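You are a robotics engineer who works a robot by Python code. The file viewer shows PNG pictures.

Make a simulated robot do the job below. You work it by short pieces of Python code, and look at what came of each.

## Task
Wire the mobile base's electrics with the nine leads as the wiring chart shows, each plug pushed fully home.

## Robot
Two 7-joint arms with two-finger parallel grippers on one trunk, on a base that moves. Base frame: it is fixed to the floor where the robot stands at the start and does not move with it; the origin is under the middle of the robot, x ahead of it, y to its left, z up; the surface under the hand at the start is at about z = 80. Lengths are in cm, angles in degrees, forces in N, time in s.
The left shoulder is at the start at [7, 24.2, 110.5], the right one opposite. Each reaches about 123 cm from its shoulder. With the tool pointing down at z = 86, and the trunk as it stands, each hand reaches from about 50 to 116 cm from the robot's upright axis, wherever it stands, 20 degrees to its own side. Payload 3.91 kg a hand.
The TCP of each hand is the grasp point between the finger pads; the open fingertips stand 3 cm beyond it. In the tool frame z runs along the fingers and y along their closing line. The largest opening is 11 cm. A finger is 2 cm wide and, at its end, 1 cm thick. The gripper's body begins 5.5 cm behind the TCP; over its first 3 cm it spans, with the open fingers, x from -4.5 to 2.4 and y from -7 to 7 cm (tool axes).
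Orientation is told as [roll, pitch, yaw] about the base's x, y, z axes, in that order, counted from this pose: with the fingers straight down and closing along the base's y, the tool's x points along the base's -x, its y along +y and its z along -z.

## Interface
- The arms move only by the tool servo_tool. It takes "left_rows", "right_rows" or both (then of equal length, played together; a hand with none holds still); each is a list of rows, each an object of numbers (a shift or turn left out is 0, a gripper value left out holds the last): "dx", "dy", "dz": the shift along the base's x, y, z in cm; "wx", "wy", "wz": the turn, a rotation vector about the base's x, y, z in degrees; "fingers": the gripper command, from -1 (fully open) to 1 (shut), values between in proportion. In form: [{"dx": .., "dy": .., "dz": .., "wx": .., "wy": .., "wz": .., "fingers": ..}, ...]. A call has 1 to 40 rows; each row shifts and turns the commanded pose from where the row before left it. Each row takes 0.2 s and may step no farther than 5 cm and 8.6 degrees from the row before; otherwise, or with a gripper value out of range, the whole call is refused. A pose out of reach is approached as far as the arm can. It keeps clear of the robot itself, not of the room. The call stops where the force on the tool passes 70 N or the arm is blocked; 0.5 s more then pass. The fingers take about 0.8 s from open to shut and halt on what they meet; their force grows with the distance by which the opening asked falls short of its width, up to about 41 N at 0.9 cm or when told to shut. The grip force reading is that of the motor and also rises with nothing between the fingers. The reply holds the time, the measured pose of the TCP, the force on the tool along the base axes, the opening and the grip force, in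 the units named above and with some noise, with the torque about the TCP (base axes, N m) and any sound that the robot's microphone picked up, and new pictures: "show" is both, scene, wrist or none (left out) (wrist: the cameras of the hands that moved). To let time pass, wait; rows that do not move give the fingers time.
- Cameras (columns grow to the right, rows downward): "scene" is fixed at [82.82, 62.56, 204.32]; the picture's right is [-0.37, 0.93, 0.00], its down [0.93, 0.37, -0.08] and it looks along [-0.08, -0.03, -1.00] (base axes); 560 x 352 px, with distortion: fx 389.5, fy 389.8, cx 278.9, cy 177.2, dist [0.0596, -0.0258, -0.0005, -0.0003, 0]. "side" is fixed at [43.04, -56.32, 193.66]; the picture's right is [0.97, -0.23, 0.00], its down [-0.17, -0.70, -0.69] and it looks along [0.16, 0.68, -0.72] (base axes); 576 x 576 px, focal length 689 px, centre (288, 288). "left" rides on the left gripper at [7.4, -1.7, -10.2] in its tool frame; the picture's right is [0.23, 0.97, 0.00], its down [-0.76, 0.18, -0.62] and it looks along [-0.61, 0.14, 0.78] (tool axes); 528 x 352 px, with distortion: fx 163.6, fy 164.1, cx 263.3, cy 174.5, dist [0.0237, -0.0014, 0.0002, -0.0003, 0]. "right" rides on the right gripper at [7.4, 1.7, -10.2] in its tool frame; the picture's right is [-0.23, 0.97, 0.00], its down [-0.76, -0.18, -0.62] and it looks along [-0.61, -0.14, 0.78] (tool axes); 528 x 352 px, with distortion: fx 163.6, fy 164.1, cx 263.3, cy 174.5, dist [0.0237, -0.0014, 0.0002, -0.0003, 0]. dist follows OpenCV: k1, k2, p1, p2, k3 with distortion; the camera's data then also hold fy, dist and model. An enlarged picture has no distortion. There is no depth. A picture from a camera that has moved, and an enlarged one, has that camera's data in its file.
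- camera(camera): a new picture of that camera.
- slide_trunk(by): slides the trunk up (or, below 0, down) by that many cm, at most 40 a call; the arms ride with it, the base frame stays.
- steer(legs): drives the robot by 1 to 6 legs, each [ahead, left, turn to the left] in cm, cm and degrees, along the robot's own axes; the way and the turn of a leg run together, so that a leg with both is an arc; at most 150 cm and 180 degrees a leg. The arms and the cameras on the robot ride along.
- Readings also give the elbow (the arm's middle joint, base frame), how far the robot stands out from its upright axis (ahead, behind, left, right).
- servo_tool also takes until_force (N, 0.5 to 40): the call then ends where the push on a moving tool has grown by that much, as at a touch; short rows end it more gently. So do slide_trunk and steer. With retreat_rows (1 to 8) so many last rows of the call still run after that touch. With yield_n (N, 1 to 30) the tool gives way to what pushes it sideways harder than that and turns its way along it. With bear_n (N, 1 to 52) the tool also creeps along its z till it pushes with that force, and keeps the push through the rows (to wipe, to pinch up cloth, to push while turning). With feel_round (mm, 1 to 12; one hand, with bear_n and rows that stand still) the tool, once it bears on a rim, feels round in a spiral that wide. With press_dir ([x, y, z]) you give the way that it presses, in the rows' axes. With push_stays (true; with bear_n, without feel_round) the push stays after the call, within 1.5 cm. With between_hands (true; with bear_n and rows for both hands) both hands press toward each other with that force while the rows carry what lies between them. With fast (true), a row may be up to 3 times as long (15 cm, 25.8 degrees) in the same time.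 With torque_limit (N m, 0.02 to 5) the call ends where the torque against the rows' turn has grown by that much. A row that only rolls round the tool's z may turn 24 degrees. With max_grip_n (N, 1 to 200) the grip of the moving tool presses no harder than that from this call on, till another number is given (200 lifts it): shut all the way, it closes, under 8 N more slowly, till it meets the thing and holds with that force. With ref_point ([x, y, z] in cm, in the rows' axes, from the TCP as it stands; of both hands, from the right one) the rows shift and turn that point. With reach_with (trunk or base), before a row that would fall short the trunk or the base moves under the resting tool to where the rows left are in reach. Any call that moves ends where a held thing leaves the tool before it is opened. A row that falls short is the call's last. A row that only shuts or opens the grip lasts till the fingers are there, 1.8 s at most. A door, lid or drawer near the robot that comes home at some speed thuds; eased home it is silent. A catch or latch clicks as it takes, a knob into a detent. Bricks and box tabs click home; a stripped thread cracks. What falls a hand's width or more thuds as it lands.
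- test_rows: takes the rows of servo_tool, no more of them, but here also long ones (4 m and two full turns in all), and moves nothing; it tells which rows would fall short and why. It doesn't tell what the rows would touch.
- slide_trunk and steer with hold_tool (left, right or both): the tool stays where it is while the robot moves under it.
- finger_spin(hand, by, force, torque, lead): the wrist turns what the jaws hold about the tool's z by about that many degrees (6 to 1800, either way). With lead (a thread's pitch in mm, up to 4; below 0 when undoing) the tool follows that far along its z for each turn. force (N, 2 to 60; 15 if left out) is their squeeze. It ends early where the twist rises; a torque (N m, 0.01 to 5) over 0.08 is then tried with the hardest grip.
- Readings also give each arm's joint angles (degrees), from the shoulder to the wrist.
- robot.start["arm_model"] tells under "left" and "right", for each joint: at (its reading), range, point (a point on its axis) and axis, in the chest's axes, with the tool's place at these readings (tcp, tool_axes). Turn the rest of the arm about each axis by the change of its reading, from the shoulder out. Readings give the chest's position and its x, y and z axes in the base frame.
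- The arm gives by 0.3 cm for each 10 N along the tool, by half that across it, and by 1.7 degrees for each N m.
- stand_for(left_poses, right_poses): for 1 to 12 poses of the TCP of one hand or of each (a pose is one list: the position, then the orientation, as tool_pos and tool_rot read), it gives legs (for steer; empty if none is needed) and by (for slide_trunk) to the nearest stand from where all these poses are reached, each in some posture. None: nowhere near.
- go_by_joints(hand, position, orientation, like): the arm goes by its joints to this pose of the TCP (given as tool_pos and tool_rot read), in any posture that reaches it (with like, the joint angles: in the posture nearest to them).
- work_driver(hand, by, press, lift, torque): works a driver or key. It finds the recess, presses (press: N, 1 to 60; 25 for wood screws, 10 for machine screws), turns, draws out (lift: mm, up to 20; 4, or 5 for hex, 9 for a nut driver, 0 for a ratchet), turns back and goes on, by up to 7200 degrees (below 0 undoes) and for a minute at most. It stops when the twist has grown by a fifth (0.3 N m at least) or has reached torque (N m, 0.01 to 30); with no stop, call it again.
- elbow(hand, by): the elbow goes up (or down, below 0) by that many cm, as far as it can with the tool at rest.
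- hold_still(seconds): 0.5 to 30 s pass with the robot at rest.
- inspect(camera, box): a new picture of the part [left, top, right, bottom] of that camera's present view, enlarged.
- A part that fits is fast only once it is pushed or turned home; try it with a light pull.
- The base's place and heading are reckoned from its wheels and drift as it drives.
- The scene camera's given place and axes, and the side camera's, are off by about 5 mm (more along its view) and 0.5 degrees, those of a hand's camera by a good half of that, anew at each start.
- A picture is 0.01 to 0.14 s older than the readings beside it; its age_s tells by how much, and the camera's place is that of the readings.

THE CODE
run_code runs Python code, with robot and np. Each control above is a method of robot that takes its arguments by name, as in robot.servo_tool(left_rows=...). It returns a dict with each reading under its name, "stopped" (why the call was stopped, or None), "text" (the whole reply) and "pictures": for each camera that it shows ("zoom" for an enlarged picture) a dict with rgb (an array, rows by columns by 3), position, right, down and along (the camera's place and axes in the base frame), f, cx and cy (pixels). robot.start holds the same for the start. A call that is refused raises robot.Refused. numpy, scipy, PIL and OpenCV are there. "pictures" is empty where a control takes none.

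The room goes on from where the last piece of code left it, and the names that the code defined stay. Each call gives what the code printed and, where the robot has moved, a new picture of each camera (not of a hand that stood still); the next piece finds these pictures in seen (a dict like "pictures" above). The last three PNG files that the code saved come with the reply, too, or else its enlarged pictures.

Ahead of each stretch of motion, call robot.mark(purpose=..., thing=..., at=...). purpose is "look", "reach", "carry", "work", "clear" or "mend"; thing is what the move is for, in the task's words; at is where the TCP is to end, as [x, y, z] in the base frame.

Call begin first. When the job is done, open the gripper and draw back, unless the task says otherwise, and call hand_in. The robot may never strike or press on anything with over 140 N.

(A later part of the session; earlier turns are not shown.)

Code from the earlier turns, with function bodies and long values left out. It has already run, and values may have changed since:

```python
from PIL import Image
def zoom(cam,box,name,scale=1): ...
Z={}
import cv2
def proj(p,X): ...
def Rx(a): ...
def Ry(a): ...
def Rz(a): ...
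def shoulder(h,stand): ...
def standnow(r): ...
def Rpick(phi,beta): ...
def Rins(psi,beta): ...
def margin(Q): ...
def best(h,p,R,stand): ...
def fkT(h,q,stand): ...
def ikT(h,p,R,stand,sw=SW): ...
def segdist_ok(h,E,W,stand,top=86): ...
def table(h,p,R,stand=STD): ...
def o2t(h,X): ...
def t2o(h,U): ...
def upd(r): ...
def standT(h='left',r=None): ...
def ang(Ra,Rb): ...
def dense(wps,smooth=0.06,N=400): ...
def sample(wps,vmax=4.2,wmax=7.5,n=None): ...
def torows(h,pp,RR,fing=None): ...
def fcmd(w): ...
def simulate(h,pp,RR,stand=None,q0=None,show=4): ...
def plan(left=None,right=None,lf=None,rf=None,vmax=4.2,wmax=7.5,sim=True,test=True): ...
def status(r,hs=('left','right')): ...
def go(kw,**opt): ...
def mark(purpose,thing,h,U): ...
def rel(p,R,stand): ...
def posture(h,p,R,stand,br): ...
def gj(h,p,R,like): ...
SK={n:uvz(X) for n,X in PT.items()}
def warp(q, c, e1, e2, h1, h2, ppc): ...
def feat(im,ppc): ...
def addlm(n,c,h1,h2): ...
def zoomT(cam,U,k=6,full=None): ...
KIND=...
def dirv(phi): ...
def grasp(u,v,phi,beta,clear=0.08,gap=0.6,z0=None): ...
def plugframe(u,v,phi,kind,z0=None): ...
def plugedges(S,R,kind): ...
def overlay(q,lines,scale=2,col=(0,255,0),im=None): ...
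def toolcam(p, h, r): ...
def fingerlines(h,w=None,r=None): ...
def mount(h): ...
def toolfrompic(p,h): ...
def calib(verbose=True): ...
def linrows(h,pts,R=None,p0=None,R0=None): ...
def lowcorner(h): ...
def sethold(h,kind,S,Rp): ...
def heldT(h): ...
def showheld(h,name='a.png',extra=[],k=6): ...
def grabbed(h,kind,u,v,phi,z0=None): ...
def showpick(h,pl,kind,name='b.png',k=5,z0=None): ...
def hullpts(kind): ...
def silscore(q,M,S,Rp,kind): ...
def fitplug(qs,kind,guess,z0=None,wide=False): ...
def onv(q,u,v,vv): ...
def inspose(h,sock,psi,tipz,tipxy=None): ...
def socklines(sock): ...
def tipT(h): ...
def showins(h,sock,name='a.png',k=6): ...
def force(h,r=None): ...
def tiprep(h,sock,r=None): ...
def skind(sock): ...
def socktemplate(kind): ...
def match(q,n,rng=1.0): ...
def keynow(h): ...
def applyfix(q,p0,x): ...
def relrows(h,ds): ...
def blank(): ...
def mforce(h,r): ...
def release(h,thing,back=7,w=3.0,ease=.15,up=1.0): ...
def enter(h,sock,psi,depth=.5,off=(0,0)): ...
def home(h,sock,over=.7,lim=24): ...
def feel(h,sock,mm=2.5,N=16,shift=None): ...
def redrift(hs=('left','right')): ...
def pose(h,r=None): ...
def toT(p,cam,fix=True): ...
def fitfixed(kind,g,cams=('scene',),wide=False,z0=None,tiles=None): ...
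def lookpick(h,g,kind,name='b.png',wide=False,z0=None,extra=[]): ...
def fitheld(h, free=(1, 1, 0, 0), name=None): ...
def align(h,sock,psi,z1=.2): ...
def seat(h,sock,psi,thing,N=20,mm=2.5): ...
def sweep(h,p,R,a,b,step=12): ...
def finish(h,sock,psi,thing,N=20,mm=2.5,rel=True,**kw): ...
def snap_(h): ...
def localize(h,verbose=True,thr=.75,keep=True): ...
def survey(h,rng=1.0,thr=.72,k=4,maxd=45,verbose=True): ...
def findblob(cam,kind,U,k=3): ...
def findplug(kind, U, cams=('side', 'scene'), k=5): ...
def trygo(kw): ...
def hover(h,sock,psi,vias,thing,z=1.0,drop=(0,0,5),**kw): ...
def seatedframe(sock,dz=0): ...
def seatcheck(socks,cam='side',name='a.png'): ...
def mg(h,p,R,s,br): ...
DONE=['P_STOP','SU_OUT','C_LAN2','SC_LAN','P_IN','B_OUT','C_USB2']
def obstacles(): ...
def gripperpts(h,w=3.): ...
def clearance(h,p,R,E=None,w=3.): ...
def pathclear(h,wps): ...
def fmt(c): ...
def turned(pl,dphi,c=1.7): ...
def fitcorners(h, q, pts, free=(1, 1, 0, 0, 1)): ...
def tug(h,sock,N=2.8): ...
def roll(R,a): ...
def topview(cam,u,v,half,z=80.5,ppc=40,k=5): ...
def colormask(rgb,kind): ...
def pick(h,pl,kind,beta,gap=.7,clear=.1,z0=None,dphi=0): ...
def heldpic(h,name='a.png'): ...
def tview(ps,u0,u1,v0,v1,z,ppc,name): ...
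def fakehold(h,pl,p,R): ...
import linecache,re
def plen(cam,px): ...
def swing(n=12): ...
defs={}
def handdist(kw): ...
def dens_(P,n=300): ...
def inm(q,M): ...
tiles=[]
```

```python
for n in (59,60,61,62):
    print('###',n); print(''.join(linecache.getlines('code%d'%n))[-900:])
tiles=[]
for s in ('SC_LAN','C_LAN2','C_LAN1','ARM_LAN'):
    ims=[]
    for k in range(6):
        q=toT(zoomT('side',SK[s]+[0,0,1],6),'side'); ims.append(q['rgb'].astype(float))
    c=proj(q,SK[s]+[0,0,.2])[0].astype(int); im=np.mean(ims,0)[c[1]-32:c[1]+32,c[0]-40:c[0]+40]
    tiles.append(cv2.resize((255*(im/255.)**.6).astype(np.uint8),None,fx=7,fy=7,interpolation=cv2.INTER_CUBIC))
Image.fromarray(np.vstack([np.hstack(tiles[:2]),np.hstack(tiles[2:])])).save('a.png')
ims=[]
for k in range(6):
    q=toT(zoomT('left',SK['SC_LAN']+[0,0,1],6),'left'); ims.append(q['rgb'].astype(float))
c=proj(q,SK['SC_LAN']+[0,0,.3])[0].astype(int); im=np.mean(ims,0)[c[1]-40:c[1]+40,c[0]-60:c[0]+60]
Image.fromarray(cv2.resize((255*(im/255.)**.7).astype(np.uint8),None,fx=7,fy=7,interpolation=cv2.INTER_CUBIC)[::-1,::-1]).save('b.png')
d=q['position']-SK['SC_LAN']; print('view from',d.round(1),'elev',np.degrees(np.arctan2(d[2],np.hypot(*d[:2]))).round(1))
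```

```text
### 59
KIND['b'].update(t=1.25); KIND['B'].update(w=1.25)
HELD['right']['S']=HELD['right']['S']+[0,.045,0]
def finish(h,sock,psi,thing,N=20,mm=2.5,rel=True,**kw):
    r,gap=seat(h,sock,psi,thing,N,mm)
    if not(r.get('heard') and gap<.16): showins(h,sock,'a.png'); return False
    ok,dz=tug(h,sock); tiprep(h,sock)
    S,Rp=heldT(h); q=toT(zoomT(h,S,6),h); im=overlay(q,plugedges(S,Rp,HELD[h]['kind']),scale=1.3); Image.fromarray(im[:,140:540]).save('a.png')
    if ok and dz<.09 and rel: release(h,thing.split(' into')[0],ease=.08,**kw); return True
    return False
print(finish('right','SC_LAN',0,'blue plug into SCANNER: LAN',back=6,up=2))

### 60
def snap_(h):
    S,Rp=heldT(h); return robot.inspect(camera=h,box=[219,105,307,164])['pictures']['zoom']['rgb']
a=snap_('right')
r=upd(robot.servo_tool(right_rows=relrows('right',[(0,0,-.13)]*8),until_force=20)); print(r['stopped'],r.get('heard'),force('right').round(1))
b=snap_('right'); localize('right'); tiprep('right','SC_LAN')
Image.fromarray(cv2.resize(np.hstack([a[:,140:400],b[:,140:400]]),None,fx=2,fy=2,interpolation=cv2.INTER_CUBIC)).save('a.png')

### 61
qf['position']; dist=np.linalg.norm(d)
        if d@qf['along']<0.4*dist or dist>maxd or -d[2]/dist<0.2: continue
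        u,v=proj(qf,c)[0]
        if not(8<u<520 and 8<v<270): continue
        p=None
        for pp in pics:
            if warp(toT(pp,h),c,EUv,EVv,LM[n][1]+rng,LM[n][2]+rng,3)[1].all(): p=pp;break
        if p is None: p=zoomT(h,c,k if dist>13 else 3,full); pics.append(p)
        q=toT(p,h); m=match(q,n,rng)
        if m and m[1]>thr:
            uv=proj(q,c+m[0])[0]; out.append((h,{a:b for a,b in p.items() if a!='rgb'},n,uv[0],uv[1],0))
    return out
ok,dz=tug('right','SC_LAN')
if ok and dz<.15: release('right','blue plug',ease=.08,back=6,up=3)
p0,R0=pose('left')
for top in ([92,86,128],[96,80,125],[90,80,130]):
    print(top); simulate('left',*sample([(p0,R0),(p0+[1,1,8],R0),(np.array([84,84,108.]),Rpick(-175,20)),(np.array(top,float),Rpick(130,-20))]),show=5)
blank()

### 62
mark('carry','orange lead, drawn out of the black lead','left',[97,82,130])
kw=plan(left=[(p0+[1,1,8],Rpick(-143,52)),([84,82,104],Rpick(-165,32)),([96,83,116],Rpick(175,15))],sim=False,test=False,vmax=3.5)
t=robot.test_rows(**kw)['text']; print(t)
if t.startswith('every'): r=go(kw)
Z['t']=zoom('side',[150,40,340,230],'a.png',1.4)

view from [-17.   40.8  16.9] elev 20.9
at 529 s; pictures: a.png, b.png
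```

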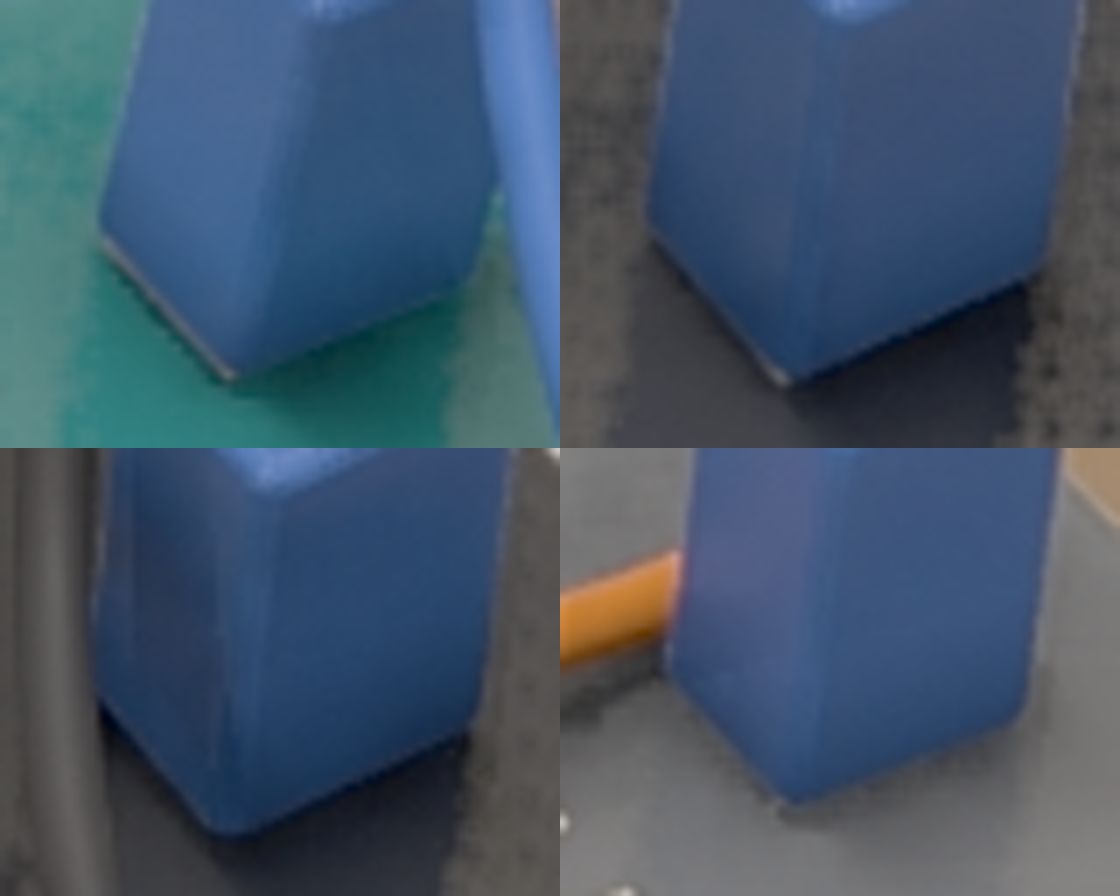

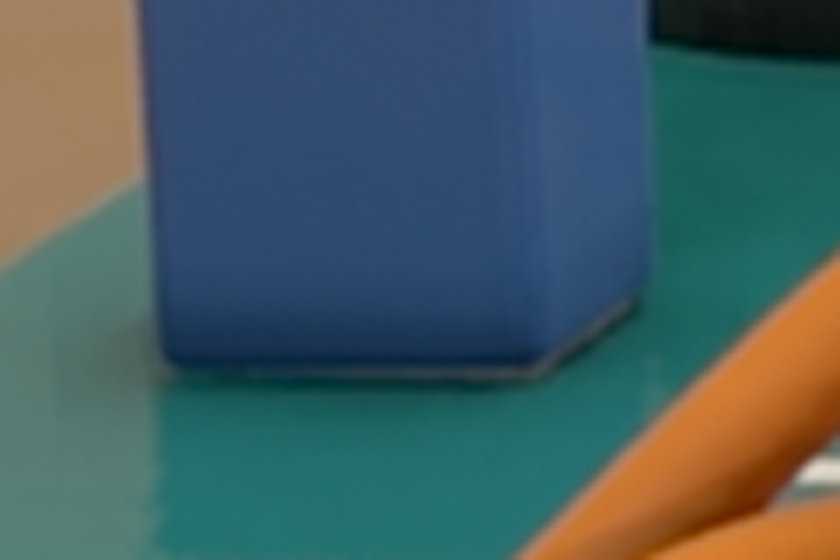

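```python
WL=[([82,45,107],Rpick(58,-28)),([92,64,107],Rpick(48,5))]
c=pathclear('left',WL); print(fmt(clearance('left',np.array(WL[-1][0],float),WL[-1][1],w=9.)))
kw=plan(left=WL,test=False)
for i,row in enumerate(kw['left_rows']): row['fingers']=fcmd(2.3) if i<3 else -1
if c>5:
    mark('clear','wired panel','left',np.array(WL[-1][0],float)); r=trygo(kw)
Z['t']=zoom('scene',[115,95,355,245],'a.png',2.2); Z['t']=zoom('side',[190,175,480,425],'b.png',1.8)
```

```text
path clearance 11.7 finger-P_A at row 1/11
finger-B 23.0, finger-B_OUT 23.5, finger-chart 23.7, finger-P_IN 24.2
  left 0 [ 52  75 -79 123 111 -63 -84] elb [ 51  82 127] m21 
  left 4 [ 65  80 -80 123 108 -76 -84] elb [ 49  84 132] m21 
  left 8 [ 68  82 -80 115  88 -81 -96] elb [ 47  84 134] m28 
  left 11 [  66   82  -77  112   78  -80 -101] elb [ 46  84 134] m31 
rows 11
left p [ 91.82  63.91 107.13] F [-1.5  0.7 -0.1] w 10.96 gf 0.1 q [  59   83  -70  114   78  -80 -101] elb [ 46.  84. 134.]
   left joints allow a turn about the tool's z of : [70.0, -270.0]
at 533 s; pictures: scene, left, side, a.png, b.png
```

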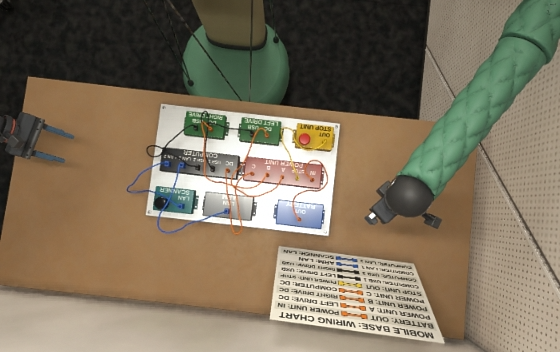

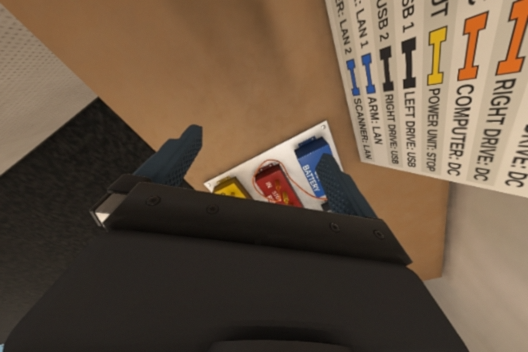

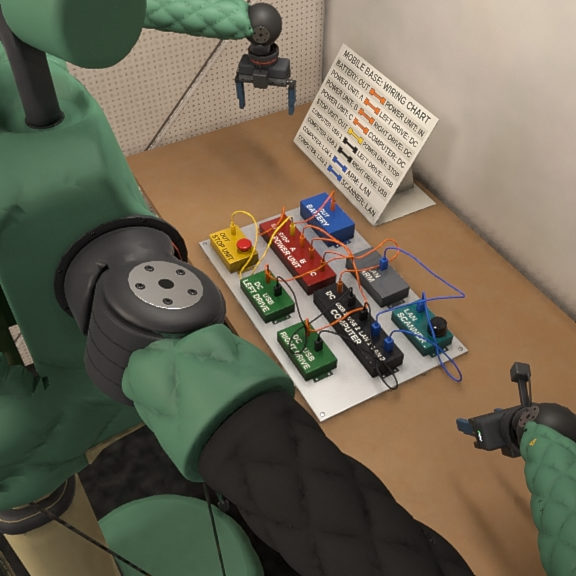

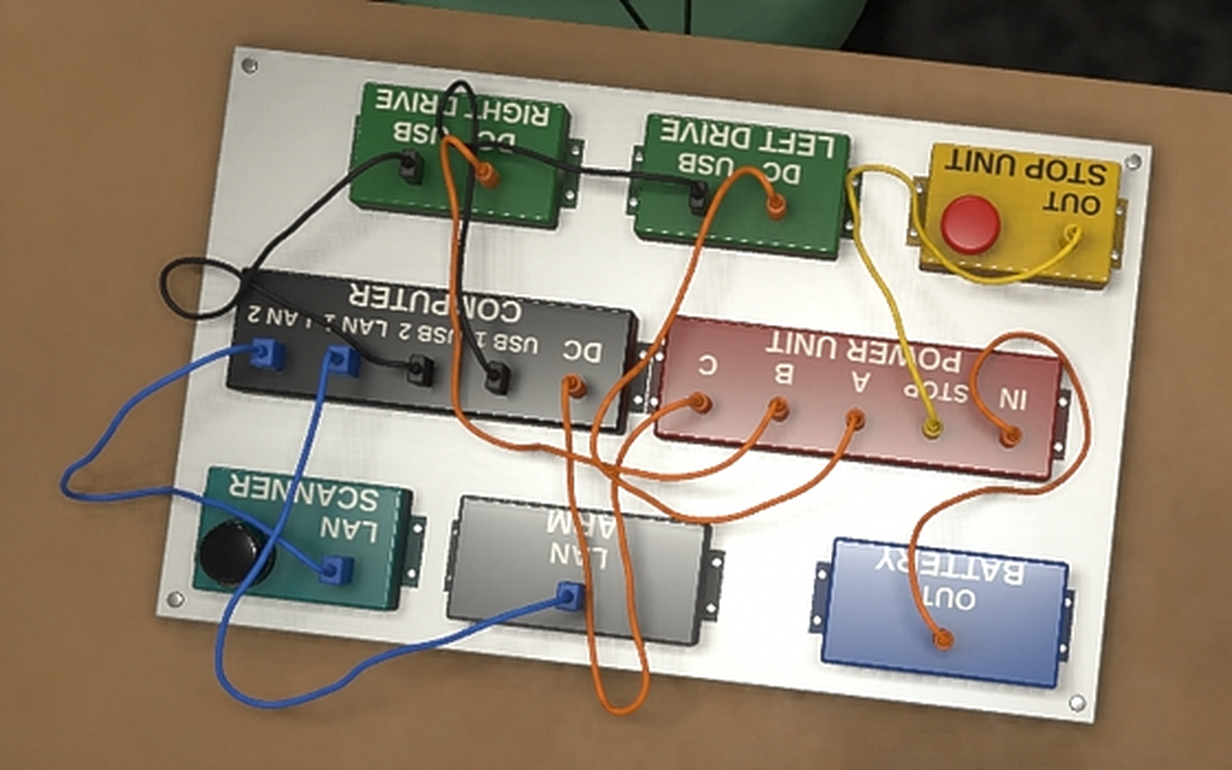

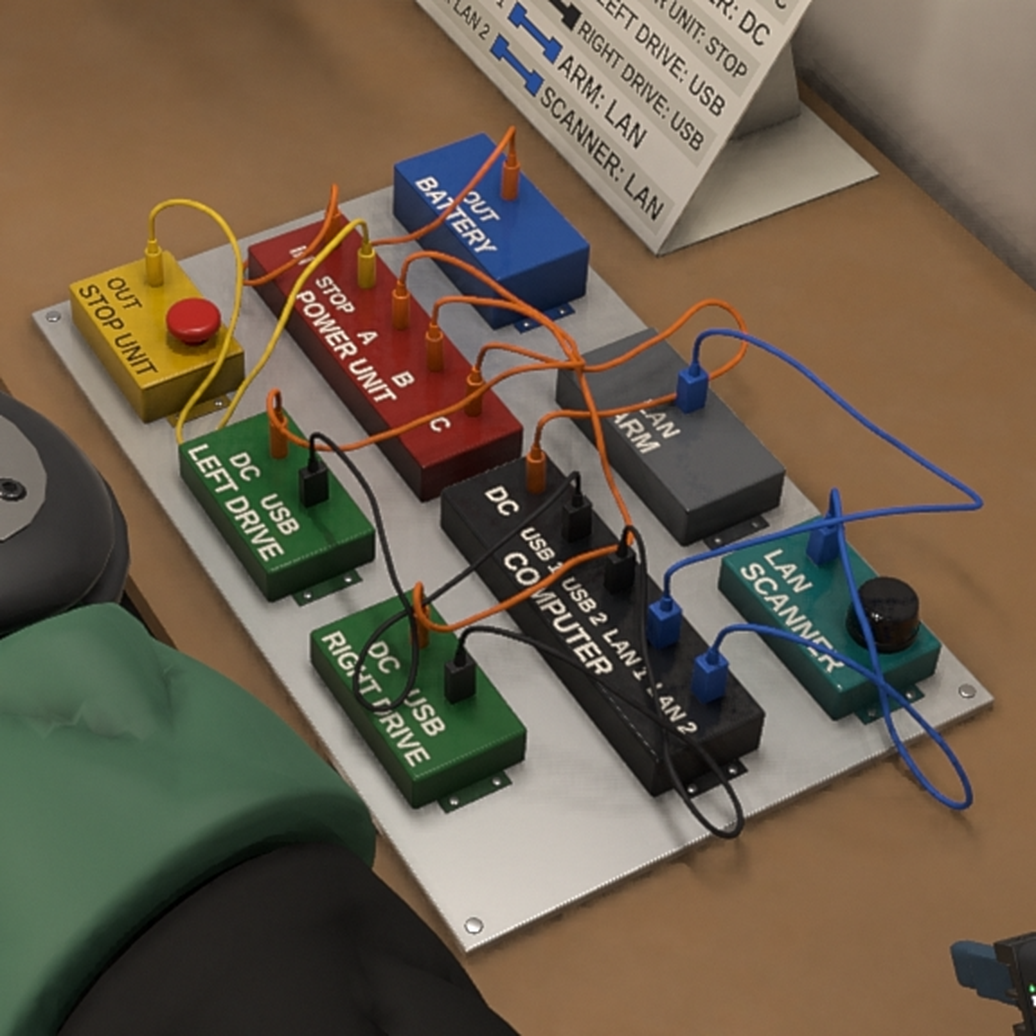

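```python
Z['t']=zoom('side',[285,40,455,230],'a.png',1.5)
s0=robot.start['pictures']['side']['rgb']; s1=robot.camera(camera='side')['pictures']['side']['rgb']
print(s0.shape,s1.shape)
cr=lambda im:cv2.resize(im[215:280,200:275],None,fx=7,fy=7,interpolation=cv2.INTER_CUBIC)
Image.fromarray(np.hstack([cr(s0),cr(s1)])).save('b.png')
```

```text
(576, 576, 3) (576, 576, 3)
at 533 s; pictures: a.png, b.png
```

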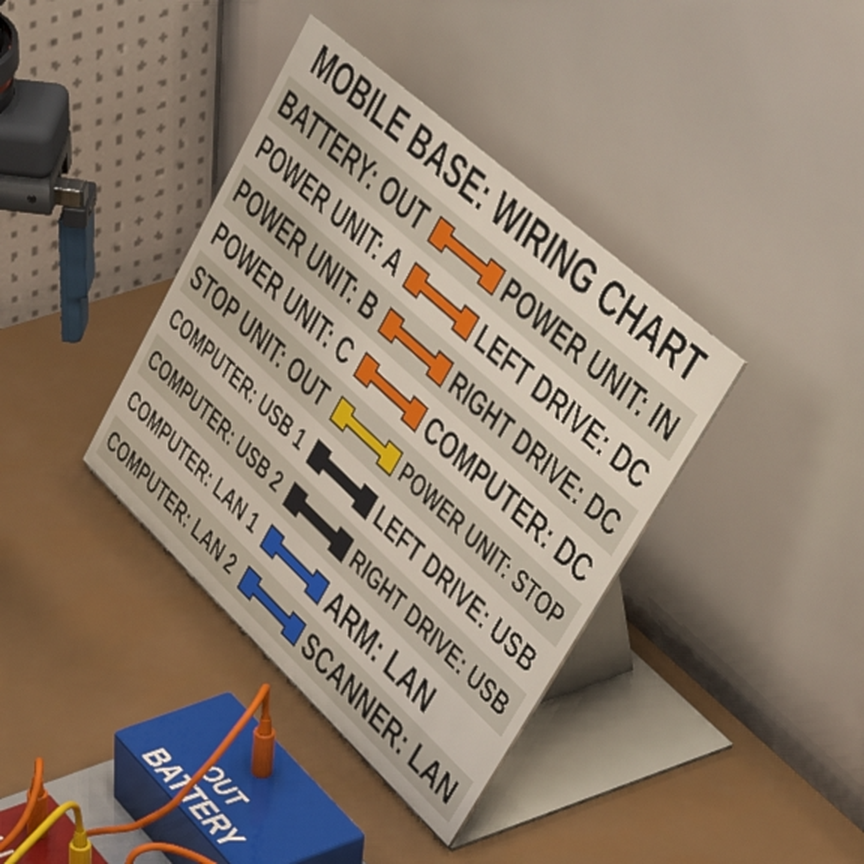

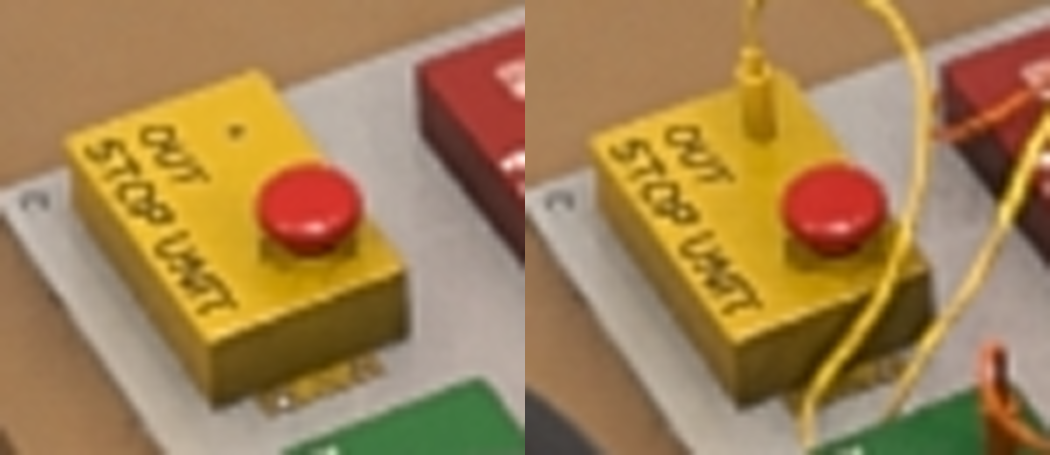

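Request:
hand_in()

```text
Handed in.
```

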